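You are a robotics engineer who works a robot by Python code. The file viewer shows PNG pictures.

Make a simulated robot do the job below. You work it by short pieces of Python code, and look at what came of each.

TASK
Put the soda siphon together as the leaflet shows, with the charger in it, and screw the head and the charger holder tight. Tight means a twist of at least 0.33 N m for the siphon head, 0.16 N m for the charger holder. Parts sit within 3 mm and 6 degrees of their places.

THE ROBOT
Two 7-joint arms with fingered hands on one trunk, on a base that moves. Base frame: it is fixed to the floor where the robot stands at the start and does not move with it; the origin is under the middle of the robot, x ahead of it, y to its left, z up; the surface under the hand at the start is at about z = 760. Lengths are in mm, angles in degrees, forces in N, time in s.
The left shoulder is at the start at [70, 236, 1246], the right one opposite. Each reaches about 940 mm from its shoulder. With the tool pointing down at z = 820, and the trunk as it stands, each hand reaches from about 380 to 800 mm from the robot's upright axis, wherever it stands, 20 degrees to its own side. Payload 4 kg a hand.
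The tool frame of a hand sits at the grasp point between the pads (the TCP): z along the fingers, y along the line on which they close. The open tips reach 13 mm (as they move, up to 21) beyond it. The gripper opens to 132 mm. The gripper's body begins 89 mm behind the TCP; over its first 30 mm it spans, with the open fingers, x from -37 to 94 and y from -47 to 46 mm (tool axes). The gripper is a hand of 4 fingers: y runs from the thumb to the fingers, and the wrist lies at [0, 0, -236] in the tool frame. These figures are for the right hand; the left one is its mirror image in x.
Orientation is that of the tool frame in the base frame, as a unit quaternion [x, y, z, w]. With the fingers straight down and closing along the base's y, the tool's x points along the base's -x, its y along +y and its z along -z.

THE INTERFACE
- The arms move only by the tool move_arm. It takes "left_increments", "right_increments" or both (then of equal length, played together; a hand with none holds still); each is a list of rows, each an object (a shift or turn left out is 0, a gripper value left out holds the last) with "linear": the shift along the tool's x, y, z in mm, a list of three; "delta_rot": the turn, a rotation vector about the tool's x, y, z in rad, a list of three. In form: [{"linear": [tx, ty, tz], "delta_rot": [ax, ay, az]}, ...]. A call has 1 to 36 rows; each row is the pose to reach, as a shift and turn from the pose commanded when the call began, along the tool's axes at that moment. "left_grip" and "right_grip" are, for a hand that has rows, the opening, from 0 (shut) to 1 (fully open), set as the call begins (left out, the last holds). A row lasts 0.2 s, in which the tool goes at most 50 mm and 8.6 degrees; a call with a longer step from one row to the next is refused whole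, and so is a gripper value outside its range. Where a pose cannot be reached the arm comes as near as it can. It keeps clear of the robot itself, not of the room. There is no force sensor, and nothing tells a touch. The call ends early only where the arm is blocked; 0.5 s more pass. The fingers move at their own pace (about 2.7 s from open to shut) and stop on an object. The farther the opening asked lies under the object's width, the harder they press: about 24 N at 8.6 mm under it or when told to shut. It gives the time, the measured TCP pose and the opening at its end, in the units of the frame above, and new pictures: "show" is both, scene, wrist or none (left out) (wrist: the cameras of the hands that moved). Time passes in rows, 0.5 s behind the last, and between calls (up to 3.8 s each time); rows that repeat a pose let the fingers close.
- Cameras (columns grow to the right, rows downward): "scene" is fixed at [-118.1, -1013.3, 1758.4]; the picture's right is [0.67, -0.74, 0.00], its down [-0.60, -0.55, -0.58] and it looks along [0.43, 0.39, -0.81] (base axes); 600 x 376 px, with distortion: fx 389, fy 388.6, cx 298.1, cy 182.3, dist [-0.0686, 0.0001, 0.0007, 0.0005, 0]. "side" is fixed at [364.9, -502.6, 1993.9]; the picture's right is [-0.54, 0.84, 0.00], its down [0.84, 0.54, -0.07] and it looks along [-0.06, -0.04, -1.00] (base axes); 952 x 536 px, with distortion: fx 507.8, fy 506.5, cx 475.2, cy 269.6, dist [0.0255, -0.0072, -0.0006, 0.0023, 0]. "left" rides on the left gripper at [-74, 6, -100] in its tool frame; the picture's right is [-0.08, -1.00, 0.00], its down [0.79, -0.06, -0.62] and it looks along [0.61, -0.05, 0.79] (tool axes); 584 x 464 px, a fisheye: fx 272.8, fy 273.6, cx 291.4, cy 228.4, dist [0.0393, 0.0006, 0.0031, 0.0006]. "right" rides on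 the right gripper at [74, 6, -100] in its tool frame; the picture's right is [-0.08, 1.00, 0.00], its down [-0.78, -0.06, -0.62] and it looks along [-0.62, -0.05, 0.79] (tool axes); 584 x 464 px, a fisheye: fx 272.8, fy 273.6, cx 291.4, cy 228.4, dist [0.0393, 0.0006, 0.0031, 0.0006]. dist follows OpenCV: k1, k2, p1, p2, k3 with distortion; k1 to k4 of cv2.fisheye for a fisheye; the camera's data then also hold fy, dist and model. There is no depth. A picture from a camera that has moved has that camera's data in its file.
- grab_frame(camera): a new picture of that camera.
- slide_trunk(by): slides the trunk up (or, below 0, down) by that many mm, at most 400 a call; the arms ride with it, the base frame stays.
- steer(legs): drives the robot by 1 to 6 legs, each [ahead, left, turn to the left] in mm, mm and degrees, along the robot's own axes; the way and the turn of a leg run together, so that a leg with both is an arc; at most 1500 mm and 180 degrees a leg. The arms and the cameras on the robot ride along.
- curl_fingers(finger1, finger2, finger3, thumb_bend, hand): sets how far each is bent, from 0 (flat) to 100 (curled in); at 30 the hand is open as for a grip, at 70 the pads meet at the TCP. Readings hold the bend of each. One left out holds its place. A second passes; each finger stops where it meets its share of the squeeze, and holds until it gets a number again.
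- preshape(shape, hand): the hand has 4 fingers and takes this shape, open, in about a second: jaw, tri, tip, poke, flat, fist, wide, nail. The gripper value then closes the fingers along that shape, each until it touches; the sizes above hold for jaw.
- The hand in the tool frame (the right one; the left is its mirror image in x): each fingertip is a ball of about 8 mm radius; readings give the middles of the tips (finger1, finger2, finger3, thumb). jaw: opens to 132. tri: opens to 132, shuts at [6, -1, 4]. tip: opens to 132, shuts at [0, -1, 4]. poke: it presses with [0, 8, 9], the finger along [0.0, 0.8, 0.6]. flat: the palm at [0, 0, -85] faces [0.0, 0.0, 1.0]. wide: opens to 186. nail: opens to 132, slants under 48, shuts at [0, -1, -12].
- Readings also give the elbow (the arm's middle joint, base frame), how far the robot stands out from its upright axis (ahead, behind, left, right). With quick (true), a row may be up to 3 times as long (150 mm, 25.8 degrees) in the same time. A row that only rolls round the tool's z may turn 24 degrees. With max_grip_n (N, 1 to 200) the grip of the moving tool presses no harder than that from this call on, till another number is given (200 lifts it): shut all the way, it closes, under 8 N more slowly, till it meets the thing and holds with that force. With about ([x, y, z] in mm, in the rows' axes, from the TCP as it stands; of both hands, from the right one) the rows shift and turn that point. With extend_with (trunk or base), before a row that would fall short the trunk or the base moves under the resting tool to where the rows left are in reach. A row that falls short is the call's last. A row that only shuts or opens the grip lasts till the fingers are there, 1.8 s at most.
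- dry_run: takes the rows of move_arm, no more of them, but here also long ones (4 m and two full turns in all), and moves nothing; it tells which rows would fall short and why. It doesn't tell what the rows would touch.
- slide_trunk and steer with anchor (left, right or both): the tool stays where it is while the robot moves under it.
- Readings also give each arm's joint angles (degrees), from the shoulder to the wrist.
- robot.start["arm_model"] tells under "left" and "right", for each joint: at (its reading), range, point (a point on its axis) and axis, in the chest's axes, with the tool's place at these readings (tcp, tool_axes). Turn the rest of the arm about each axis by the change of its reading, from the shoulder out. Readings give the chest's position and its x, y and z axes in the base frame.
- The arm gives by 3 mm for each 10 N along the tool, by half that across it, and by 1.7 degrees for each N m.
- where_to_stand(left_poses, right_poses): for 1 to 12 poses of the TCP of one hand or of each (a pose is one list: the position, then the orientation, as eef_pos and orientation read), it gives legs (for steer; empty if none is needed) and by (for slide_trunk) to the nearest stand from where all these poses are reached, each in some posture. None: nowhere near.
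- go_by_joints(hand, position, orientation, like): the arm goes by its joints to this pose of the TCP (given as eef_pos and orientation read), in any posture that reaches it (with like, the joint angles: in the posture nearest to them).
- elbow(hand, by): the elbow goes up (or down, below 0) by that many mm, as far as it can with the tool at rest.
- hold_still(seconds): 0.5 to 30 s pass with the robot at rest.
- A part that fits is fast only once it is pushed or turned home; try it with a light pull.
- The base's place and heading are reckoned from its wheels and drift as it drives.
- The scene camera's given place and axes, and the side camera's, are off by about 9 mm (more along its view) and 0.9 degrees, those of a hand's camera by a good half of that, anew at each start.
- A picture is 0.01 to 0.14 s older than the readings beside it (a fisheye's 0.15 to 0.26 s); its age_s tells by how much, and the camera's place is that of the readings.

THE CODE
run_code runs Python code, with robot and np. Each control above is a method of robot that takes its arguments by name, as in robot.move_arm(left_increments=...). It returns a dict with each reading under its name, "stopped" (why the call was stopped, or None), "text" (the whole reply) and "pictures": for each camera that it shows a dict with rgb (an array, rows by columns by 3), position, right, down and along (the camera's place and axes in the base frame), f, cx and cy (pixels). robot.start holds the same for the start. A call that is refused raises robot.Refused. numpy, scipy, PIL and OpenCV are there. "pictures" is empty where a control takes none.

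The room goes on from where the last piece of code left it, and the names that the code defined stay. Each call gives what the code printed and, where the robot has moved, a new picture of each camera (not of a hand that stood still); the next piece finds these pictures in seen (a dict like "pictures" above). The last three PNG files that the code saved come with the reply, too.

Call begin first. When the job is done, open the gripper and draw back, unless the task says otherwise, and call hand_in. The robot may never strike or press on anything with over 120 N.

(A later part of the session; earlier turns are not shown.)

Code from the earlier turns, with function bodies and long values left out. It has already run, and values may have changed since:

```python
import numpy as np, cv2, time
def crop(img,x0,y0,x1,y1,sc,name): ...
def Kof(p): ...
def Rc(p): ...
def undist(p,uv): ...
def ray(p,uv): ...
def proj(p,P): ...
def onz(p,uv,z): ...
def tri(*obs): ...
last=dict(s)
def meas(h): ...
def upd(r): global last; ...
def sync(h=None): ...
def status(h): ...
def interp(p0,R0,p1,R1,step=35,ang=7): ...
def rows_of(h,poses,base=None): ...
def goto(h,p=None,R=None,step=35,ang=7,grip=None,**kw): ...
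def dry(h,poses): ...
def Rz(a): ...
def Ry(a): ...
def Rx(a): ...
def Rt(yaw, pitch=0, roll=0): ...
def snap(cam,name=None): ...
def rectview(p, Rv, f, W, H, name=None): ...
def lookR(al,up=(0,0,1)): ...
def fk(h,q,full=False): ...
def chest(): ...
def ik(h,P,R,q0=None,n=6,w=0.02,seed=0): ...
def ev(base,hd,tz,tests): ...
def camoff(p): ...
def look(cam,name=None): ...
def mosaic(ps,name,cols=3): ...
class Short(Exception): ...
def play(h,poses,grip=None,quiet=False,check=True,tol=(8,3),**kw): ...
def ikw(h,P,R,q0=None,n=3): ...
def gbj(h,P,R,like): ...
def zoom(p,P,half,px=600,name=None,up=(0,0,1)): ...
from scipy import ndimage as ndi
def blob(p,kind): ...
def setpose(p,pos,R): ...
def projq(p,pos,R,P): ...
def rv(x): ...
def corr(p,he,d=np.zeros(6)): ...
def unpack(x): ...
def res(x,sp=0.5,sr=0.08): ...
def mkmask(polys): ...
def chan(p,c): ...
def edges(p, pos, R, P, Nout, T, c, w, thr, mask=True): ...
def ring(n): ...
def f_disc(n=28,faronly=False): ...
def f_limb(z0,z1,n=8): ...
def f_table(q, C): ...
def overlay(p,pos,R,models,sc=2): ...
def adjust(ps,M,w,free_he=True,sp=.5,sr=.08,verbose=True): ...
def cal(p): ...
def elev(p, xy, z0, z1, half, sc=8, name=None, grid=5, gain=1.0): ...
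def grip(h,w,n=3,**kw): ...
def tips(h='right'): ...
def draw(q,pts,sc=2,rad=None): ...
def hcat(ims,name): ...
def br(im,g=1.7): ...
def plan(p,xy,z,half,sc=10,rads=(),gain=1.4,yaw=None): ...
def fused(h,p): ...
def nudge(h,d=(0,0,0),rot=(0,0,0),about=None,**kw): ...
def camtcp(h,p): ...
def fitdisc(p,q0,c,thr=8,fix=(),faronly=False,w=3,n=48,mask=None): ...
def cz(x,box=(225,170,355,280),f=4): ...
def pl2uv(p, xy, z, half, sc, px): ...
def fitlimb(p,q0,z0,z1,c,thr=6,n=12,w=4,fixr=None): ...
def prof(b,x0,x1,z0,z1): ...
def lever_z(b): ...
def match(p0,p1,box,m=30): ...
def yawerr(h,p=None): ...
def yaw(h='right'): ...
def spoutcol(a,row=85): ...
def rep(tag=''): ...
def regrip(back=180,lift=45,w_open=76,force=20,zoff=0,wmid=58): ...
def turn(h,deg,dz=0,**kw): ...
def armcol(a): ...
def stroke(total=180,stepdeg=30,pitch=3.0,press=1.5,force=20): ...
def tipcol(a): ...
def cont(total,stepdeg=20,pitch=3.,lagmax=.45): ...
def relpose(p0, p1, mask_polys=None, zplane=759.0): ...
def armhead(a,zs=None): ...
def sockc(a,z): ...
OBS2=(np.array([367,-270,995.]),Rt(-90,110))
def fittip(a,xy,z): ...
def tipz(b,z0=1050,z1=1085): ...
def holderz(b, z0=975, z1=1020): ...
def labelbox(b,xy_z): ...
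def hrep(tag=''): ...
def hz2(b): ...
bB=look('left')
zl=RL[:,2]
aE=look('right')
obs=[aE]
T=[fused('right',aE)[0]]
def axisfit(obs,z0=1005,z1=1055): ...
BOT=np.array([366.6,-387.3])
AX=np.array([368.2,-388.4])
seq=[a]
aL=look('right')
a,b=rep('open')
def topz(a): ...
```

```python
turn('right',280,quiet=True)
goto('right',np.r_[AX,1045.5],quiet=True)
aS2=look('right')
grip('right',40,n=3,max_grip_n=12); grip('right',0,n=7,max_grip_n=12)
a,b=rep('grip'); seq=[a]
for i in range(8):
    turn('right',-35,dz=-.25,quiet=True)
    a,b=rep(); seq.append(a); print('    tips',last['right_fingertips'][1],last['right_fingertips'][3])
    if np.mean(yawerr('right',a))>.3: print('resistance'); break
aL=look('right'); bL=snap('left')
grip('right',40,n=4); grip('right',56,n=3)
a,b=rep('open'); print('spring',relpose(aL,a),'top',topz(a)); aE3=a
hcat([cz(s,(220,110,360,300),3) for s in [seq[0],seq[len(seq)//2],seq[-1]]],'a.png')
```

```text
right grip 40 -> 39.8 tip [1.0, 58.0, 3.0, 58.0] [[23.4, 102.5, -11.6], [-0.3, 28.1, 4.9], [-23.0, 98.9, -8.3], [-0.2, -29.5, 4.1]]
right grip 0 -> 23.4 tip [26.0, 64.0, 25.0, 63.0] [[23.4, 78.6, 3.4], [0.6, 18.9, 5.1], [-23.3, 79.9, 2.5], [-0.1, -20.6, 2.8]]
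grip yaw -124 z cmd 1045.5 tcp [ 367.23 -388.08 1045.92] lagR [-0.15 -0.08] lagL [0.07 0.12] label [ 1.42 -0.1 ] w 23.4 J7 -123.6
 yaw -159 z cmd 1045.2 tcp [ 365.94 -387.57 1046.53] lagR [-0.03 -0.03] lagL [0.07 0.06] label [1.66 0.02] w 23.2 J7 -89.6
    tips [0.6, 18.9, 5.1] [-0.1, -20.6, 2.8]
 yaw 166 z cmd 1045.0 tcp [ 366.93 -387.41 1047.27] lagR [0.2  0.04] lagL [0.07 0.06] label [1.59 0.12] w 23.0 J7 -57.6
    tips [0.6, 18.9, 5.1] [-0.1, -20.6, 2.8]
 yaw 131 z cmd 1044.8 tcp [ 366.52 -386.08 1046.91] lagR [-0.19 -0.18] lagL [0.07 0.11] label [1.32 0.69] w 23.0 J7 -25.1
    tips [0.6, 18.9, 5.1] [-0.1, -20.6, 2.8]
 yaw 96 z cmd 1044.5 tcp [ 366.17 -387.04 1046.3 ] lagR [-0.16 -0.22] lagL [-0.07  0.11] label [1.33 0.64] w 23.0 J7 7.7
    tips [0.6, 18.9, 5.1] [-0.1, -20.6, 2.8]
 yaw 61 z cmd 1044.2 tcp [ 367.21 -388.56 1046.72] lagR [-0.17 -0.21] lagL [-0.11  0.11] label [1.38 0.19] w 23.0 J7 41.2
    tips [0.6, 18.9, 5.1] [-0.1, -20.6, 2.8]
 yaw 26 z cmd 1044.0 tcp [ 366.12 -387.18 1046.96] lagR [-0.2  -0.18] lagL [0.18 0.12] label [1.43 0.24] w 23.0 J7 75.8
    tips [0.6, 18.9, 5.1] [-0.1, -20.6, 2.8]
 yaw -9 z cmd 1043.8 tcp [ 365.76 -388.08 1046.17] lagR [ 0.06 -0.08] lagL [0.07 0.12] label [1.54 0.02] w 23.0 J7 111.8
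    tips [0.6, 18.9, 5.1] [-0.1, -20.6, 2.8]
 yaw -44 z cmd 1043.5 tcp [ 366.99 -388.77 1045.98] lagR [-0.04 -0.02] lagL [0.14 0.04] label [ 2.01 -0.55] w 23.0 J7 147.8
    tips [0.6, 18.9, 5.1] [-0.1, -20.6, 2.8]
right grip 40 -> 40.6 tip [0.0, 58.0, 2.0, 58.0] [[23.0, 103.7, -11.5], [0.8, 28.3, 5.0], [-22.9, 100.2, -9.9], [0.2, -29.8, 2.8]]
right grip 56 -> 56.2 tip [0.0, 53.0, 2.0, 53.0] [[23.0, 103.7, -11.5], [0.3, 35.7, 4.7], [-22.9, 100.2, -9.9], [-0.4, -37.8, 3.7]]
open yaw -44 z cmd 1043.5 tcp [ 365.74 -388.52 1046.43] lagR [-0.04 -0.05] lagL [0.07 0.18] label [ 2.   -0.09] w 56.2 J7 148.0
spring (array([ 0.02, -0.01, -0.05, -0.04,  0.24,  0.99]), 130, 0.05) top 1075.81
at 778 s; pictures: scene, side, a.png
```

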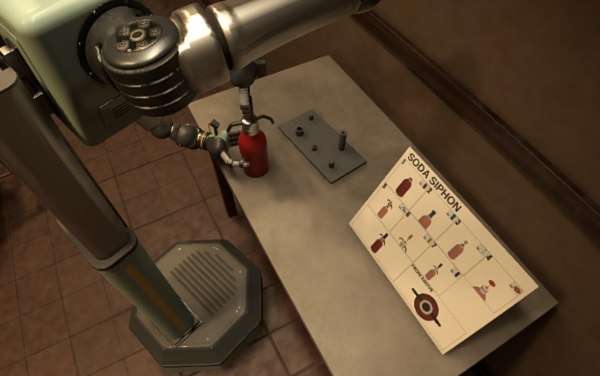

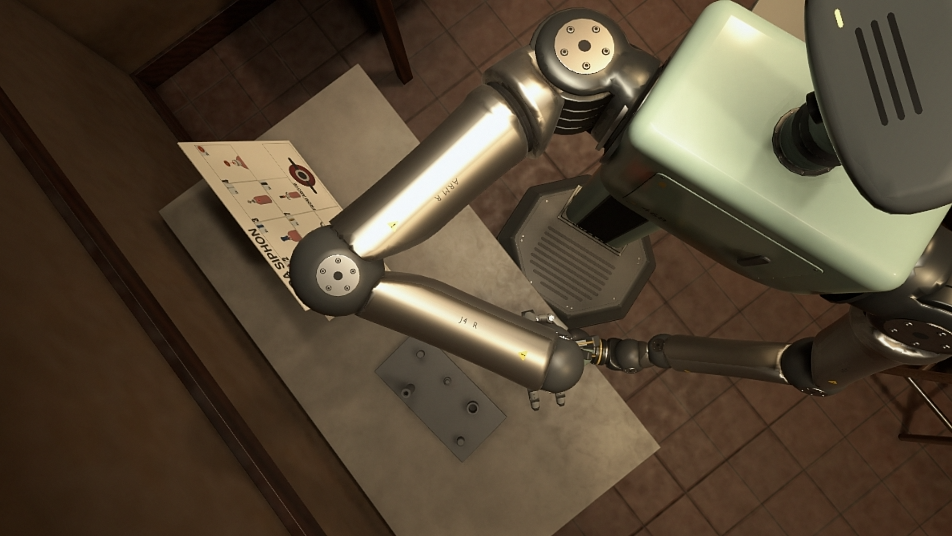

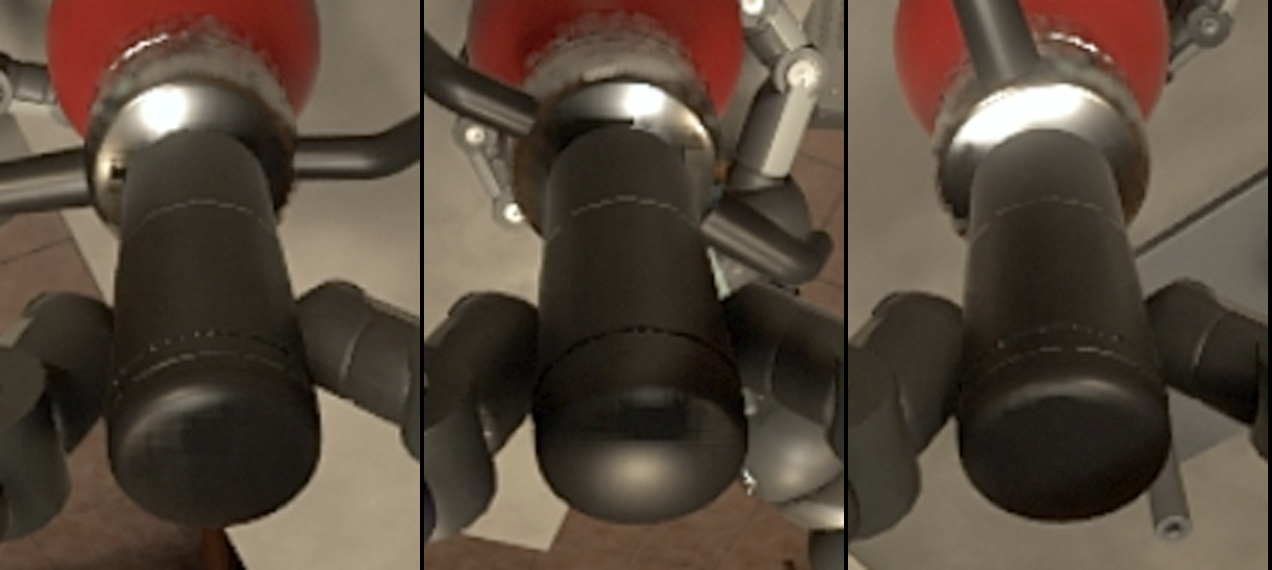

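```python
def sweep(N=12,step=20,zc=1044.5,stop=.3,dz=.0055):
    global seq,aL,bL,aO,bO
    back=236-((yaw()+60)%360-60)
    if back>1: turn('right',back,quiet=True)
    goto('right',np.r_[AX,zc],quiet=True)
    grip('right',40,n=3,max_grip_n=N); grip('right',0,n=7,max_grip_n=N)
    a,b=rep('grip'); seq=[a]
    for i in range(int(280/step)):
        turn('right',-step,dz=-dz*step,quiet=True)
        a,b=rep(); seq.append(a)
        if np.mean(yawerr('right',a))>stop: print('resistance'); break
    aL=look('right'); bL=snap('left'); print(last['right_fingertips'])
    grip('right',40,n=4); grip('right',56,n=3)
    aO,bO=rep('open'); print('spring',relpose(aL,aO),'top',topz(aO))
    hcat([cz(s,(220,110,360,300),3) for s in [seq[0],seq[len(seq)//2],seq[-1]]],'a.png')
sweep(12,20,1044.5)
```

```text
right grip 40 -> 39.5 tip [0.0, 58.0, 4.0, 58.0] [[23.6, 103.6, -12.9], [-0.2, 27.9, 4.9], [-22.4, 98.5, -8.7], [-0.1, -29.2, 3.8]]
right grip 0 -> 24.1 tip [23.0, 64.0, 26.0, 62.0] [[23.2, 81.9, 1.8], [0.3, 18.9, 5.0], [-22.7, 77.7, 4.8], [0.7, -23.1, 2.7]]
grip yaw -124 z cmd 1044.5 tcp [ 366.74 -386.58 1046.64] lagR [-0.32 -0.17] lagL [0.07 0.16] label [ 2.2  -0.11] w 24.1 J7 -123.7
 yaw -144 z cmd 1044.4 tcp [ 366.52 -387.48 1047.2 ] lagR [-0.12 -0.18] lagL [0.11 0.15] label [2.24 0.04] w 24.0 J7 -104.6
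 yaw -164 z cmd 1044.3 tcp [ 366.47 -387.27 1046.34] lagR [-0.03 -0.06] lagL [0.14 0.15] label [2.25 0.25] w 24.0 J7 -86.1
 yaw 176 z cmd 1044.2 tcp [ 366.23 -386.48 1045.52] lagR [-0.13 -0.22] lagL [0.14 0.14] label [2.29 0.27] w 23.9 J7 -66.9
 yaw 156 z cmd 1044.1 tcp [ 366.27 -387.83 1046.9 ] lagR [-0.02 -0.1 ] lagL [0.18 0.14] label [2.27 0.32] w 24.5 J7 -48.4
 yaw 136 z cmd 1044.0 tcp [ 366.11 -386.87 1046.66] lagR [-0.1  -0.31] lagL [0.07 0.14] label [2.27 0.34] w 24.5 J7 -30.0
 yaw 116 z cmd 1043.8 tcp [ 366.32 -387.44 1045.86] lagR [-0.33 -0.26] lagL [0.14 0.14] label [2.21 0.15] w 24.4 J7 -11.7
 yaw 96 z cmd 1043.7 tcp [ 366.15 -386.9  1045.24] lagR [ 0.08 -0.05] lagL [0.18 0.06] label [2.16 0.32] w 24.4 J7 6.7
 yaw 76 z cmd 1043.6 tcp [ 367.32 -387.36 1045.57] lagR [-0.05  0.02] lagL [0.11 0.06] label [2.09 0.01] w 24.5 J7 26.1
 yaw 56 z cmd 1043.5 tcp [ 366.57 -387.07 1045.38] lagR [-0.15 -0.13] lagL [0.07 0.07] label [2.12 0.08] w 24.5 J7 45.4
 yaw 36 z cmd 1043.4 tcp [ 366.5  -387.46 1044.98] lagR [ 0.04 -0.07] lagL [0.14 0.06] label [2.13 0.1 ] w 24.5 J7 65.3
 yaw 16 z cmd 1043.3 tcp [ 366.23 -388.57 1045.11] lagR [-0.12 -0.17] lagL [0.18 0.07] label [ 2.06 -0.2 ] w 24.5 J7 85.4
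 yaw -4 z cmd 1043.2 tcp [ 366.47 -387.38 1045.23] lagR [-0.12 -0.14] lagL [0.11 0.07] label [ 2.08 -0.27] w 24.5 J7 106.0
 yaw -24 z cmd 1043.1 tcp [ 366.66 -387.83 1045.42] lagR [-0.25 -0.2 ] lagL [0.07 0.12] label [ 2.5  -0.89] w 24.5 J7 126.9
 yaw -44 z cmd 1043.0 tcp [ 366.27 -386.7  1044.56] lagR [-0.3  -0.32] lagL [0.07 0.11] label [ 2.53 -0.9 ] w 24.5 J7 148.1
[[23.3, 76.5, 4.1], [0.3, 18.9, 5.0], [-23.2, 77.4, 3.4], [0.3, -21.1, 3.9]]
right grip 40 -> 39.5 tip [0.0, 58.0, 2.0, 58.0] [[23.1, 104.1, -11.5], [-0.4, 28.0, 4.8], [-23.5, 101.3, -11.9], [-0.3, -30.0, 3.1]]
right grip 56 -> 55.4 tip [1.0, 53.0, 2.0, 53.0] [[23.1, 104.1, -11.5], [0.3, 35.0, 5.2], [-23.5, 101.3, -11.9], [-0.4, -36.4, 3.3]]
open yaw -44 z cmd 1043.0 tcp [ 366.51 -386.72 1045.02] lagR [-0.3  -0.33] lagL [0.18 0.13] label [ 2.67 -0.31] w 55.4 J7 148.1
spring (array([-0.01,  0.04, -0.05,  1.14,  0.12,  0.68]), 107, 0.04) top 1072.06
at 821 s; pictures: scene, side, a.png
```

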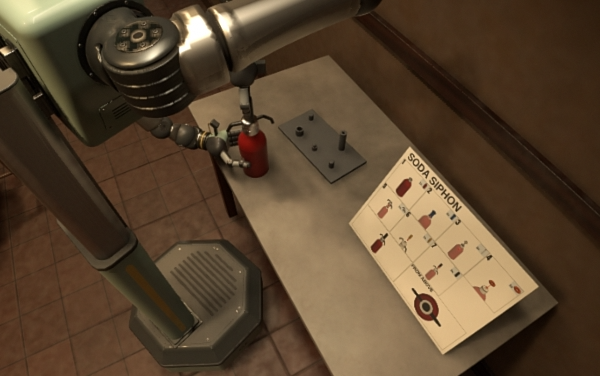

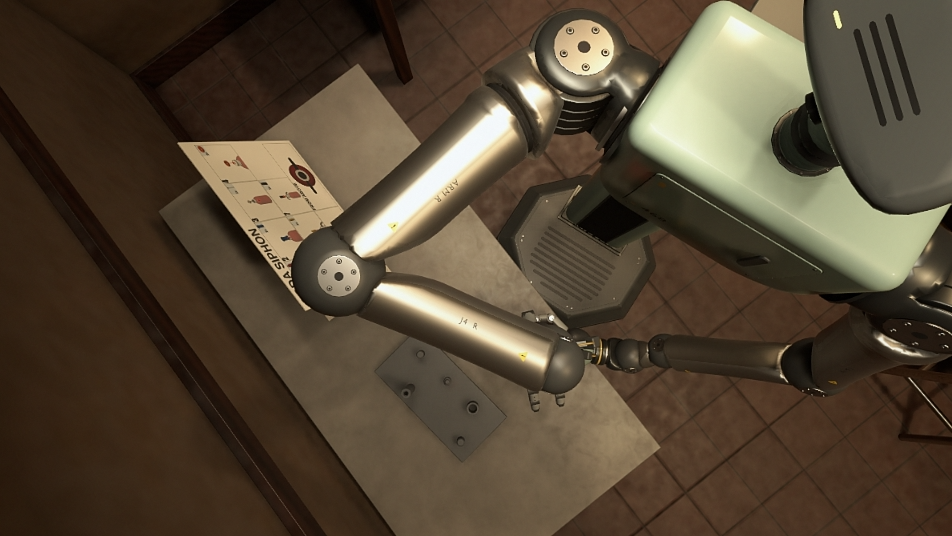

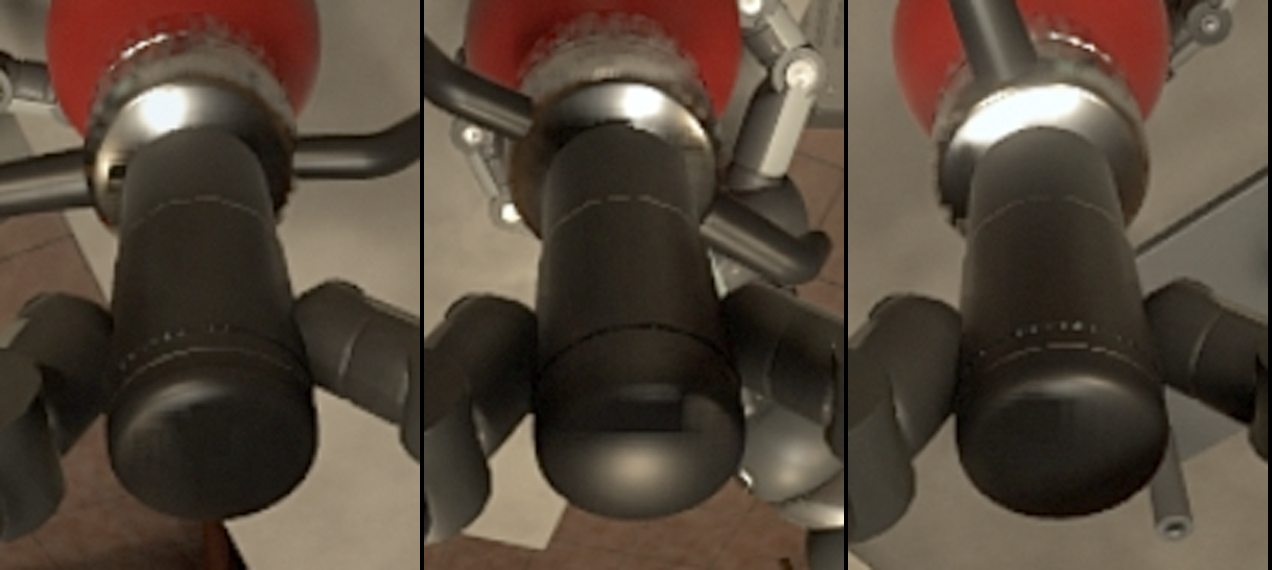

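```python
aE4=aO
sweep(12,20,1043.0,stop=.22)
```

```text
right grip 40 -> 40.3 tip [1.0, 58.0, 1.0, 58.0] [[23.1, 104.1, -11.5], [0.1, 28.3, 4.9], [-23.0, 103.4, -12.4], [-0.1, -29.7, 3.2]]
right grip 0 -> 24.6 tip [17.0, 64.0, 27.0, 62.0] [[22.9, 86.0, 0.1], [-0.1, 19.0, 5.3], [-22.4, 78.2, 2.7], [0.5, -21.8, 3.3]]
grip yaw -124 z cmd 1043.0 tcp [ 366.33 -387.39 1044.89] lagR [ 0.1  -0.09] lagL [0.25 0.09] label [ 2.98 -0.52] w 24.6 J7 -124.2
 yaw -144 z cmd 1042.9 tcp [ 366.28 -387.57 1044.34] lagR [-0.11 -0.18] lagL [-0.04 -0.04] label [ 2.92 -0.38] w 24.2 J7 -104.7
 yaw -164 z cmd 1042.8 tcp [ 366.41 -386.76 1044.91] lagR [-0.25 -0.09] lagL [-0.22 -0.03] label [ 3.84 -0.45] w 24.3 J7 -85.9
 yaw 176 z cmd 1042.7 tcp [ 368.03 -386.22 1044.99] lagR [-0.13 -0.13] lagL [0.11 0.1 ] label [ 3.88 -0.37] w 23.8 J7 -67.4
 yaw 156 z cmd 1042.6 tcp [ 367.32 -387.55 1044.6 ] lagR [0.09 0.18] lagL [0.11 0.08] label [ 3.89 -0.11] w 23.8 J7 -49.1
 yaw 136 z cmd 1042.5 tcp [ 366.67 -387.46 1045.03] lagR [-0.1 -0.1] lagL [-0.04 -0.13] label [3.45 0.64] w 23.6 J7 -30.3
 yaw 116 z cmd 1042.3 tcp [ 366.38 -387.9  1044.76] lagR [0.34 0.41] lagL [-0.29 -0.17] label [ 3.29 -0.1 ] w 23.7 J7 -11.9
resistance
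[[22.9, 86.0, 0.1], [-0.1, 19.0, 5.3], [-23.1, 77.7, 2.7], [-0.2, -20.6, 3.2]]
right grip 40 -> 39.1 tip [2.0, 58.0, 1.0, 58.0] [[23.0, 101.9, -12.4], [-0.4, 28.7, 5.4], [-22.6, 102.1, -12.2], [-0.4, -30.2, 4.2]]
right grip 56 -> 55.1 tip [1.0, 53.0, 1.0, 53.0] [[23.0, 101.9, -12.4], [0.7, 36.1, 4.8], [-22.6, 102.1, -12.2], [-0.5, -36.7, 4.6]]
open yaw 116 z cmd 1042.3 tcp [ 366.41 -387.28 1044.96] lagR [-0.07 -0.14] lagL [-0.04  0.03] label [ 3.63 -0.65] w 55.1 J7 -11.6
spring (array([-0.04, -0.03, -0.34, -0.36,  0.28,  0.15]), 164, 0.16) top 1074.31
at 851 s; pictures: scene, right, left, side, a.png
```

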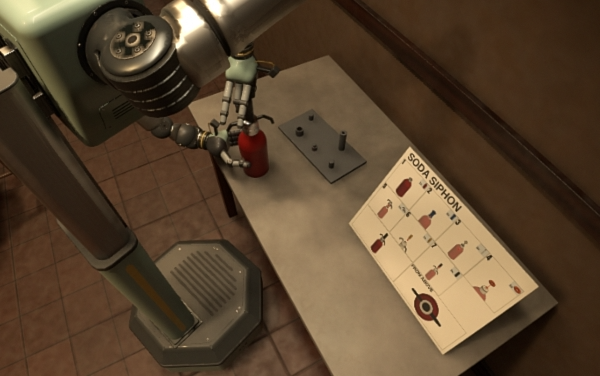

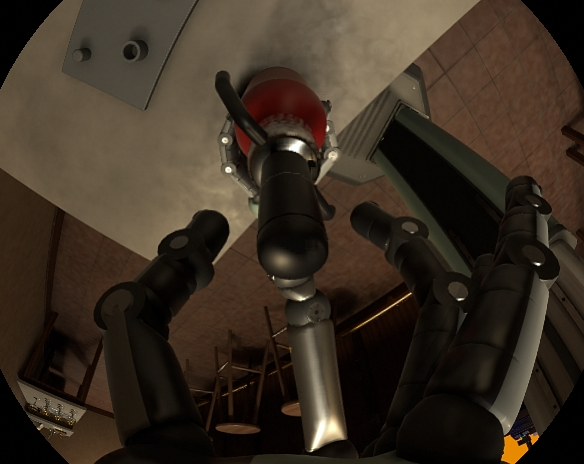

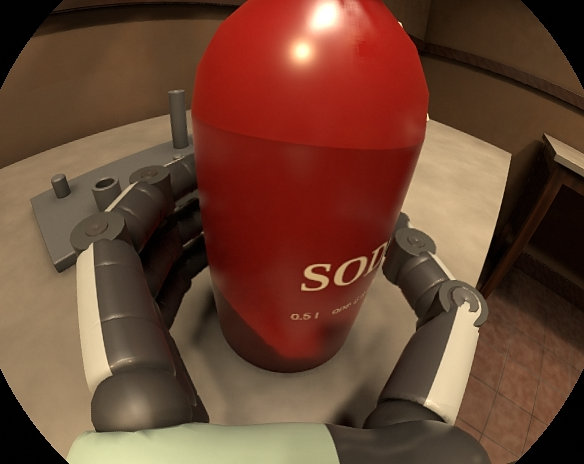

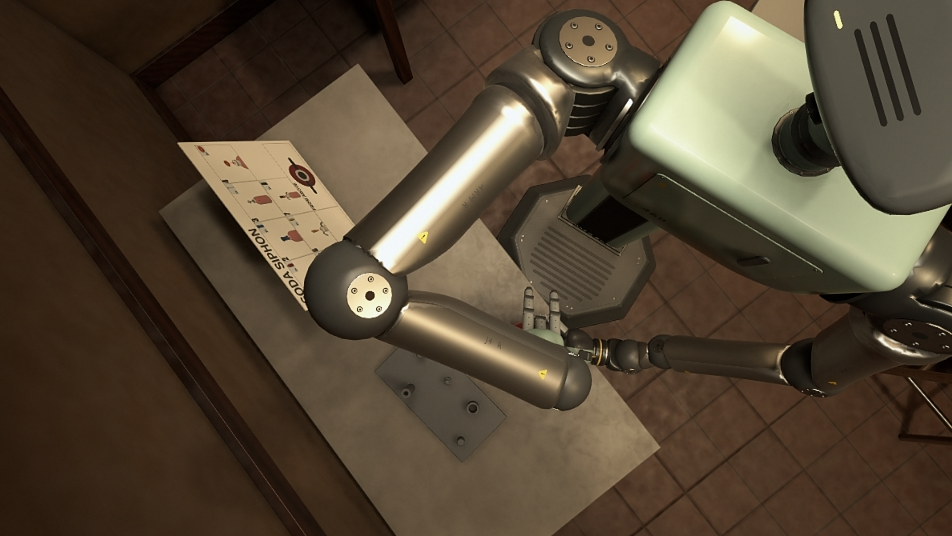

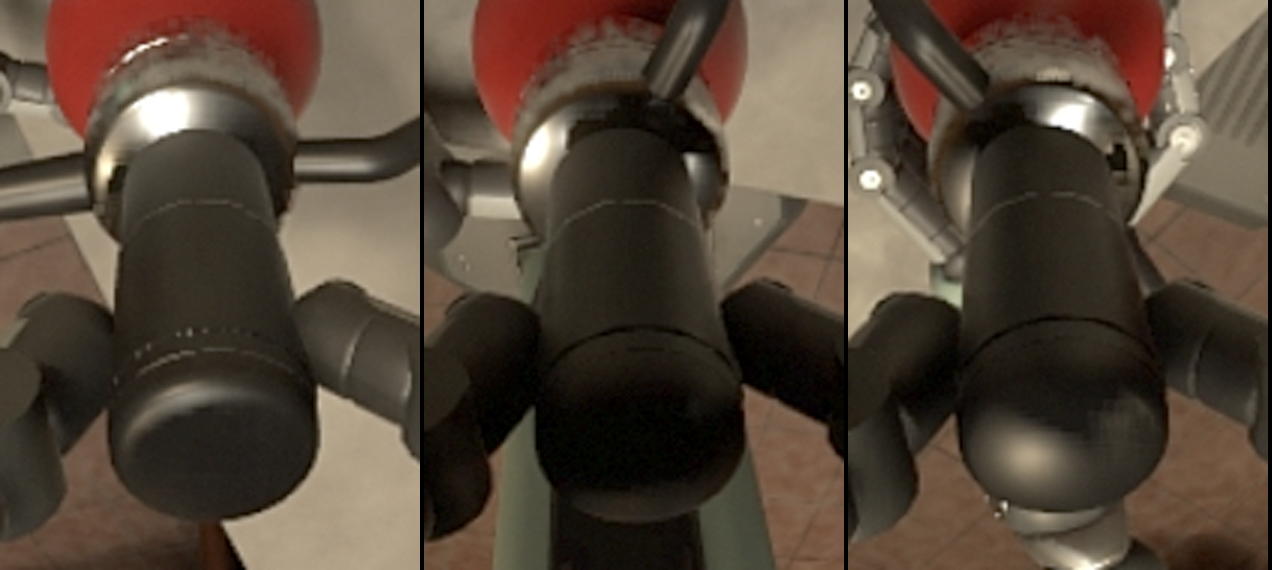

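```python
a00=look('right'); e0=np.mean(yawerr('right',a00))
grip('right',40,n=3,max_grip_n=22); grip('right',0,n=7,max_grip_n=22)
a,b=rep('grip')
for i in range(8):
    turn('right',-2.5,quiet=True)
    a,b=rep(); print('    tips',last['right_fingertips'][1],last['right_fingertips'][3])
    if np.mean(yawerr('right',a))>.45: break
aL=look('right'); bL=snap('left')
hcat([cz(aL,(220,110,360,300),3)],'a.png')
```

```text
right grip 40 -> 40.9 tip [2.0, 58.0, 2.0, 58.0] [[23.0, 100.9, -9.4], [-0.2, 28.1, 5.1], [-23.3, 101.7, -10.3], [0.2, -28.7, 3.7]]
right grip 0 -> 24.2 tip [18.0, 64.0, 17.0, 63.0] [[23.0, 83.4, 1.3], [0.4, 19.0, 3.9], [-22.9, 84.8, 1.1], [0.2, -20.0, 2.5]]
grip yaw 116 z cmd 1042.3 tcp [ 366.37 -387.35 1044.61] lagR [-0.01 -0.05] lagL [0.   0.06] label [ 3.69 -0.64] w 24.2 J7 -11.7
 yaw 114 z cmd 1042.3 tcp [ 366.88 -387.91 1044.18] lagR [0.27 0.28] lagL [ 0.   -0.07] label [ 3.4  -0.54] w 24.1 J7 -9.7
    tips [0.2, 18.4, 4.3] [0.2, -20.0, 2.5]
 yaw 111 z cmd 1042.3 tcp [ 366.34 -388.09 1044.1 ] lagR [0.28 0.35] lagL [-0.4  -0.14] label [ 2.75 -0.38] w 24.1 J7 -7.3
    tips [0.2, 18.4, 4.3] [0.2, -20.0, 2.5]
 yaw 109 z cmd 1042.3 tcp [ 367.07 -387.88 1044.64] lagR [0.56 0.4 ] lagL [-0.33 -0.18] label [ 2.67 -0.36] w 24.1 J7 -5.1
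    tips [0.2, 18.4, 4.3] [0.2, -20.0, 2.5]
at 859 s; pictures: scene, right, left, side, a.png
```

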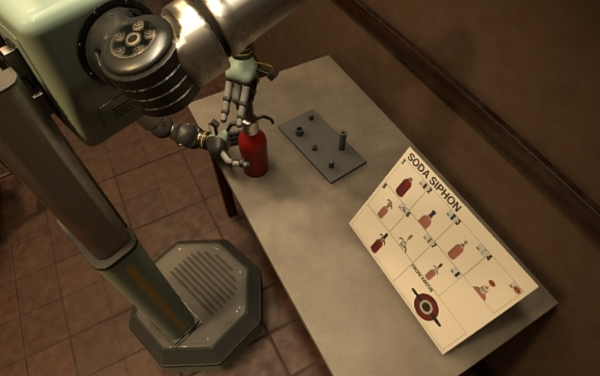

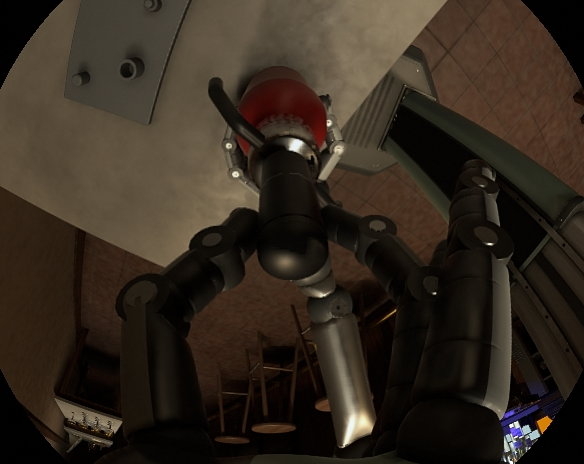

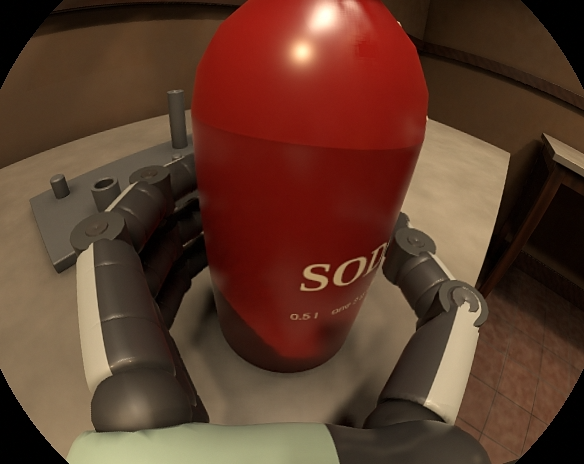

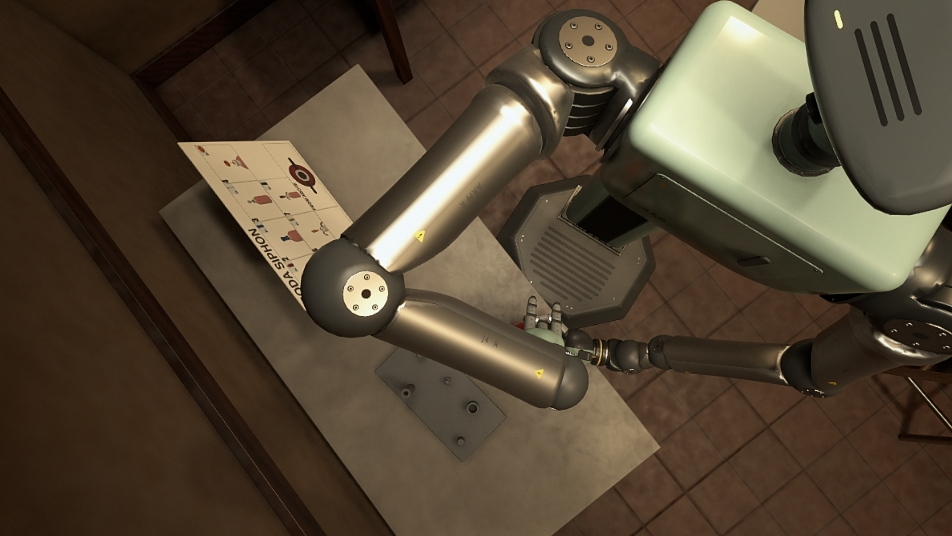

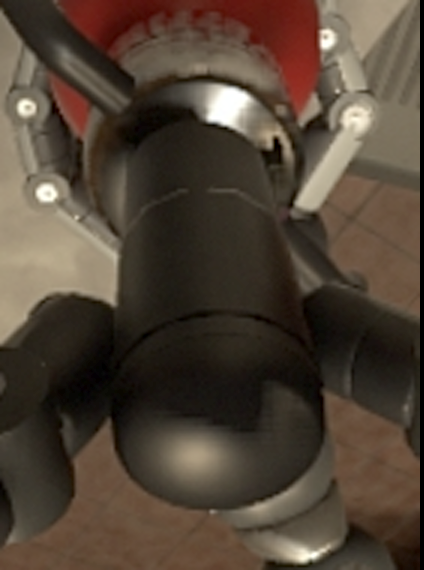

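```python
turn('right',-2.5,quiet=True); rep()
aL=look('right'); bL=snap('left')
grip('right',40,n=4); grip('right',56,n=3)
aO,bO=rep('open'); r=relpose(aL,aO); print('spring',r,'N m',-r[0][2]/1.7)
hcat([aL['rgb'],aO['rgb']],'a.png')
```

```text
yaw 106 z cmd 1042.3 tcp [ 366.49 -387.26 1044.69] lagR [0.35 0.41] lagL [-0.33 -0.2 ] label [ 2.65 -0.3 ] w 24.1 J7 -2.6
right grip 40 -> 40.8 tip [1.0, 58.0, 2.0, 58.0] [[23.0, 102.0, -12.2], [-0.6, 27.7, 5.8], [-23.4, 102.7, -12.5], [0.4, -30.0, 2.9]]
right grip 56 -> 55.9 tip [1.0, 53.0, 2.0, 53.0] [[23.0, 102.0, -12.2], [-0.7, 35.6, 4.5], [-23.4, 102.7, -12.5], [1.0, -36.9, 3.1]]
open yaw 106 z cmd 1042.3 tcp [ 366.92 -387.23 1044.48] lagR [-0.07 -0.11] lagL [-0.11 -0.01] label [ 3.03 -0.27] w 55.9 J7 -2.2
spring (array([-0.01,  0.01, -0.42, -0.29,  0.13,  0.04]), 125, 0.05) N m 0.24692137752039603
at 865 s; pictures: scene, right, left, side, a.png
```

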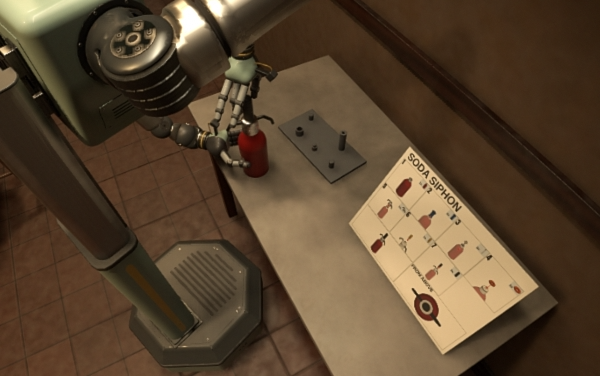

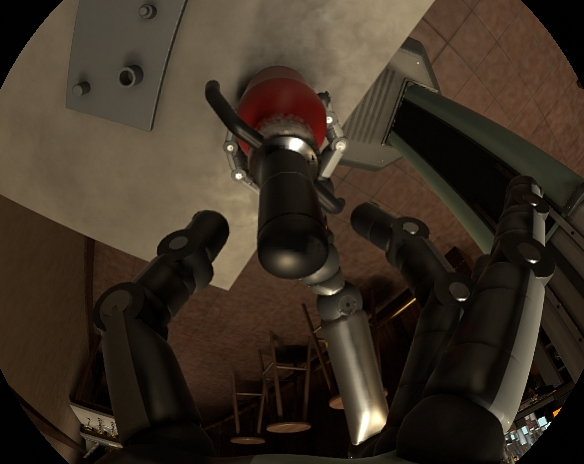

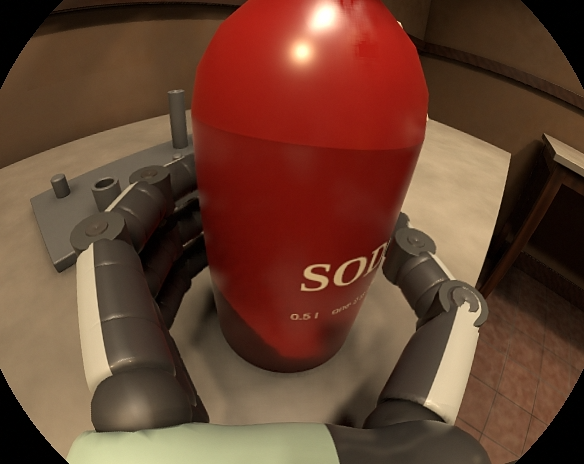

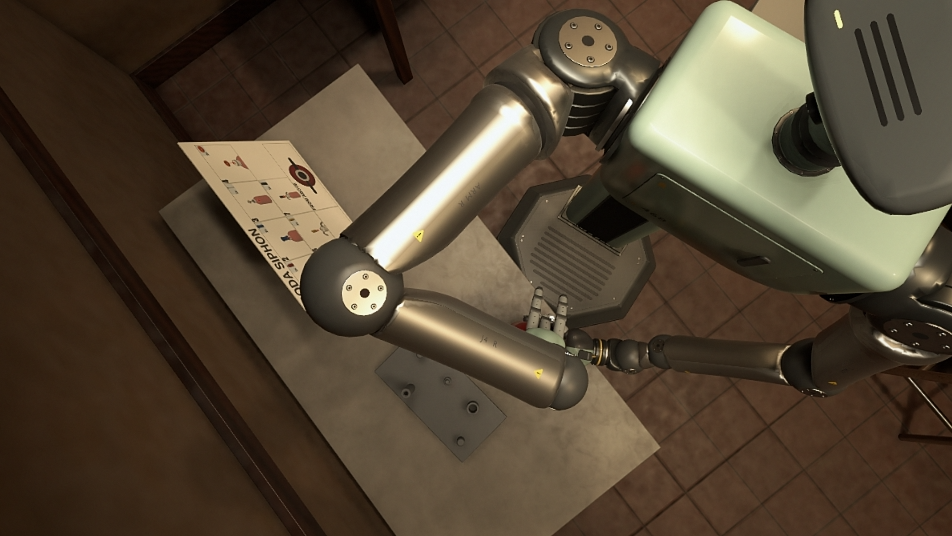

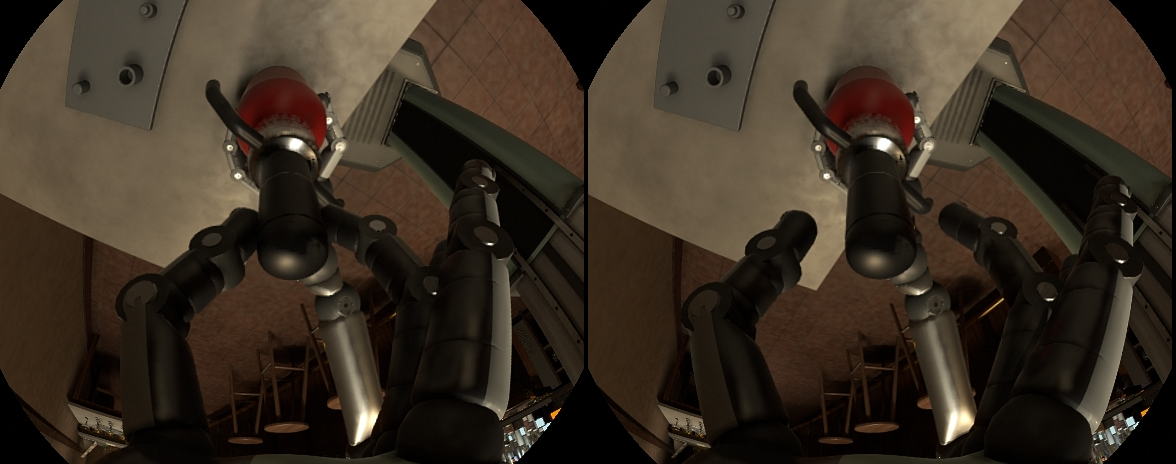

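```python
grip('right',40,n=3,max_grip_n=28); grip('right',0,n=7,max_grip_n=28)
a,b=rep('grip')
for i in range(4):
    turn('right',-2.5,quiet=True)
    a,b=rep()
    if np.mean(yawerr('right',a))>.62: break
aL=look('right'); bL=snap('left')
grip('right',40,n=4); grip('right',56,n=3)
aO,bO=rep('open'); r=relpose(aL,aO); print('spring',r,'N m',-r[0][2]/1.7)
```

```text
right grip 40 -> 41.0 tip [1.0, 58.0, 1.0, 57.0] [[23.0, 102.0, -12.2], [0.1, 27.8, 4.9], [-22.5, 103.3, -12.0], [0.7, -29.8, 2.9]]
right grip 0 -> 23.5 tip [18.0, 63.0, 25.0, 63.0] [[23.0, 84.0, 2.9], [-0.1, 18.9, 5.1], [-23.1, 79.8, 2.9], [-0.1, -20.6, 3.6]]
grip yaw 106 z cmd 1042.3 tcp [ 366.78 -386.99 1044.44] lagR [0.1 0. ] lagL [0.07 0.07] label [ 2.98 -0.51] w 23.5 J7 -2.4
 yaw 104 z cmd 1042.3 tcp [ 367.13 -386.8  1044.39] lagR [0.4  0.38] lagL [-0.29 -0.17] label [ 1.92 -0.46] w 24.1 J7 -0.5
 yaw 101 z cmd 1042.3 tcp [ 367.24 -386.98 1044.71] lagR [0.37 0.38] lagL [-0.29 -0.27] label [ 1.57 -0.64] w 24.1 J7 1.7
 yaw 99 z cmd 1042.3 tcp [ 367.19 -387.34 1044.75] lagR [0.41 0.32] lagL [-0.29 -0.35] label [ 1.35 -0.54] w 24.1 J7 4.2
 yaw 96 z cmd 1042.3 tcp [ 367.2  -387.77 1044.97] lagR [0.4 0.4] lagL [-0.4  -0.36] label [ 1.23 -0.61] w 24.2 J7 6.4
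right grip 40 -> 40.3 tip [1.0, 58.0, 2.0, 58.0] [[23.3, 101.5, -11.4], [0.1, 28.3, 5.1], [-23.3, 101.4, -11.1], [-0.4, -30.2, 3.4]]
right grip 56 -> 55.8 tip [1.0, 53.0, 2.0, 53.0] [[22.2, 103.3, -12.1], [0.3, 35.2, 4.7], [-23.3, 101.4, -11.1], [0.4, -37.5, 2.9]]
open yaw 96 z cmd 1042.3 tcp [ 367.65 -387.49 1044.92] lagR [-0.08 -0.1 ] lagL [-0.11 -0.08] label [ 1.45 -0.35] w 55.8 J7 6.9
spring (array([ 0.01, -0.  , -0.47, -0.13, -0.39, -0.16]), 87, 0.09) N m 0.27641056771692213
at 877 s; pictures: scene, right, left, side
```

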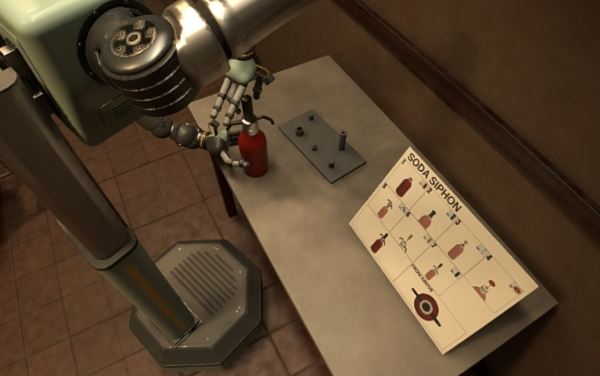

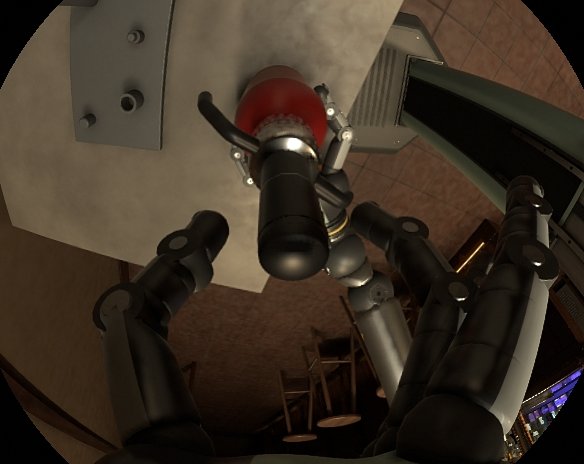

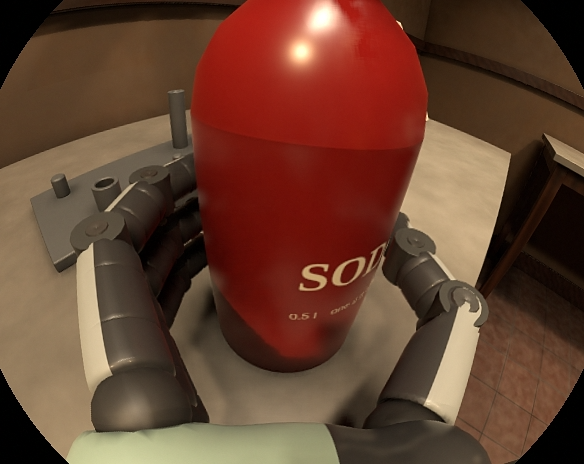

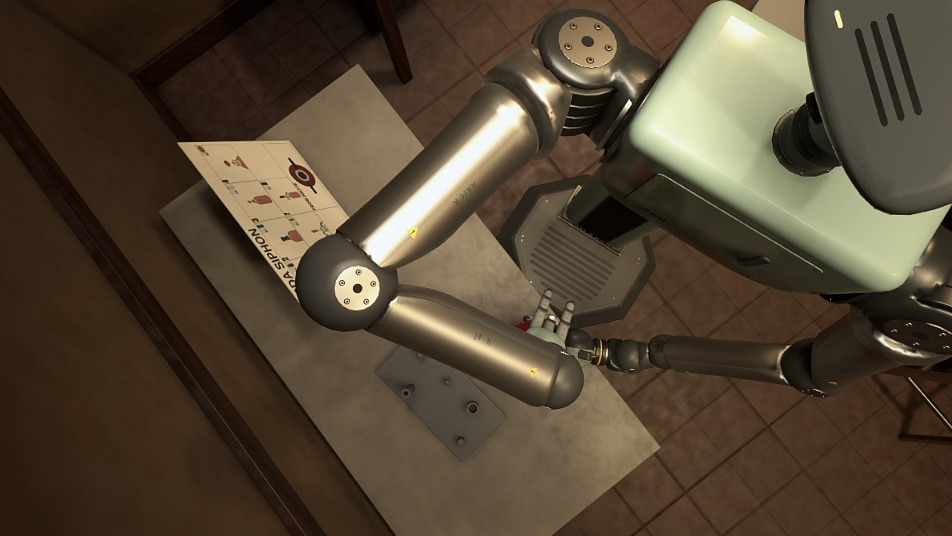

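```python
grip('right',80,n=3)
goto('right',np.r_[AX,1110],step=15)
grip('left',100,n=5,max_grip_n=24); grip('left',132,n=4)
nudge('left',-zl*125,step=20)
b1=look('left')
goto('left',[320,-250,960],Rt(-72,98))
upd(robot.preshape(shape='wide',hand='left'))
goto('left',*OBS2)
b=look('left')
q=fitlimb(b,[BOT[0],BOT[1],42.5],790,880,'red'); print('bottle',q,'holder',fitlimb(b,[BOT[0],BOT[1],14.25],995,1030,'dark'))
print('edge',holderz(b))
hcat([elev(bB,BOT,900,1090,60,5,gain=1.8),elev(b,BOT,900,1090,60,5,gain=1.8)],'a.png')
```

```text
right grip 80 -> 78.7 tip [1.0, 46.0, 2.0, 47.0] [[22.2, 103.3, -12.1], [-0.2, 48.3, 4.8], [-23.3, 101.4, -11.1], [-0.5, -49.2, 3.5]]
right t 879.3 pos [ 367.8 -389.1 1113.1] err [-0.4 -0.7  3.1] rerr [ 0.23  0.3  -0.08] w 78.7 J [111.9, 18.5, -113.2, 126.3, -64.3, 10.8, 9.8] stopped None
left grip 100 -> 97.4 jaw [40.0, 40.0, 40.0, 41.0] [[-22.9, 58.5, 5.8], [0.1, 57.7, 5.0], [23.2, 58.3, 4.7], [-0.1, -59.6, 2.5]]
left grip 132 -> 131.8 jaw [30.0, 30.0, 30.0, 28.0] [[-23.2, 74.0, 5.2], [-0.3, 73.8, 5.6], [23.4, 73.5, 5.4], [0.1, -75.6, 4.6]]
left t 885.5 pos [ 314.8 -268.7  835.8] err [-2.05  3.33  0.8 ] rerr [-0.07  0.04  0.11] w 131.8 J [1.8, 38.5, -73.5, 71.4, 18.6, 51.7, 116.9] stopped None
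left t 887.4 pos [ 316.3 -245.1  962.8] err [-3.7  4.9  2.8] rerr [ 0.04  0.05 -0.07] w 131.8 J [5.1, 54.0, -73.9, 93.6, 16.3, 52.5, 120.0] stopped None
left t 889.7 pos [ 364.8 -267.5  997.6] err [-2.2  2.5  2.6] rerr [ 0.12  0.05 -0.07] w 184.7 J [21.4, 44.2, -77.2, 78.5, 3.1, 73.5, 124.6] stopped None
bottle (array([ 366.51, -387.3 ,   42.57]), 24, 0.09) holder (array([ 366.81, -387.3 ,   13.92]), 20, 0.1)
edge 979.6875
at 890 s; pictures: scene, right, left, side, a.png
```

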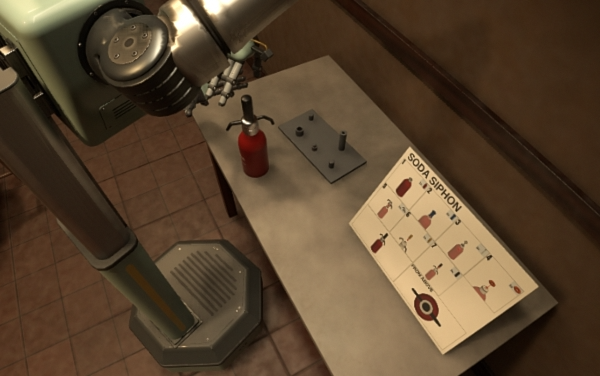

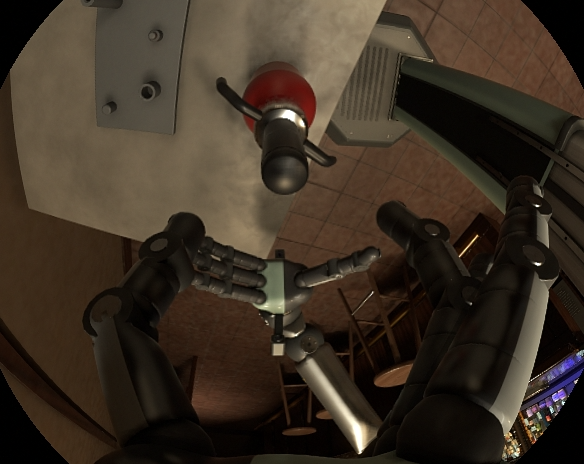

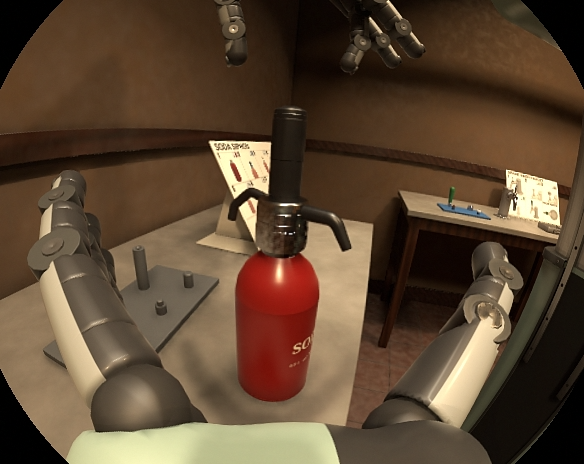

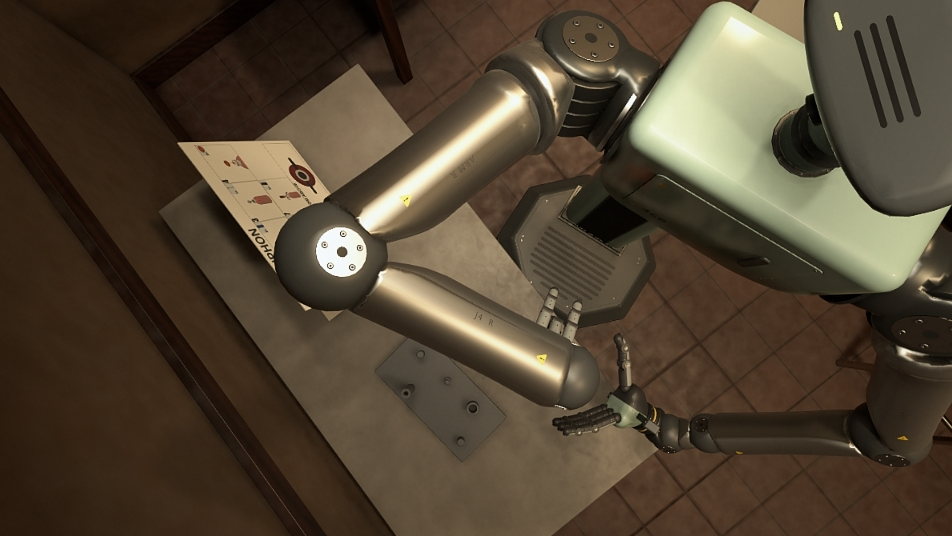

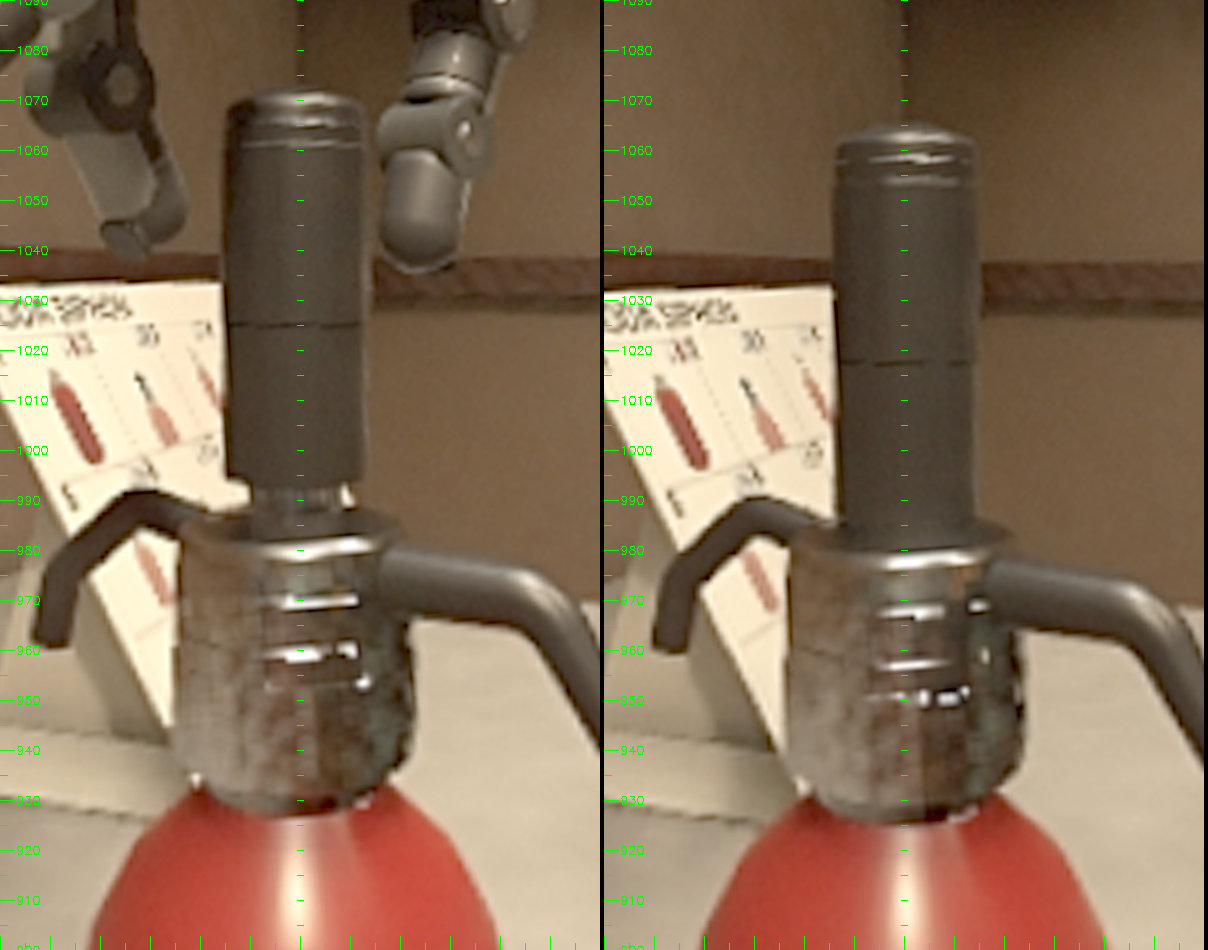

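```python
goto('left',[350,-170,1010])
upd(robot.preshape(shape='jaw',hand='left'))
goto('right',[385,-420,1140],step=20)
goto('right',[390,-520,1140],step=25)
upd(robot.preshape(shape='jaw',hand='right'))
upd(robot.hold_still(seconds=2))
b=look('left'); s=snap('scene')
print('bottle',fitlimb(b,[BOT[0],BOT[1],42.5],790,880,'red'))
hcat([cz(s,(180,40,400,210),4),cz(b,(180,80,420,380),2.3)],'a.png')
```

```text
left t 891.3 pos [ 348.8 -165.2 1013.2] err [-1.2  4.8  3.2] rerr [0.19 0.02 0.11] w 184.7 J [17.2, 54.5, -71.9, 79.6, 1.7, 83.0, 125.2] stopped None
right t 893.3 pos [ 384.7 -417.5 1143.2] err [-0.3  2.5  3.2] rerr [ 0.23  0.3  -0.08] w 78.7 J [116.0, 24.6, -112.7, 126.8, -66.4, 15.5, 4.5] stopped None
right t 894.9 pos [ 385.8 -518.3 1142. ] err [-4.2  1.7  2. ] rerr [ 0.31  0.22 -0.17] w 78.7 J [119.5, 41.5, -119.0, 132.3, -69.3, 13.7, -8.5] stopped None
bottle (array([ 366.17, -387.32,   42.52]), 24, 0.12)
at 898 s; pictures: scene, right, left, side, a.png
```

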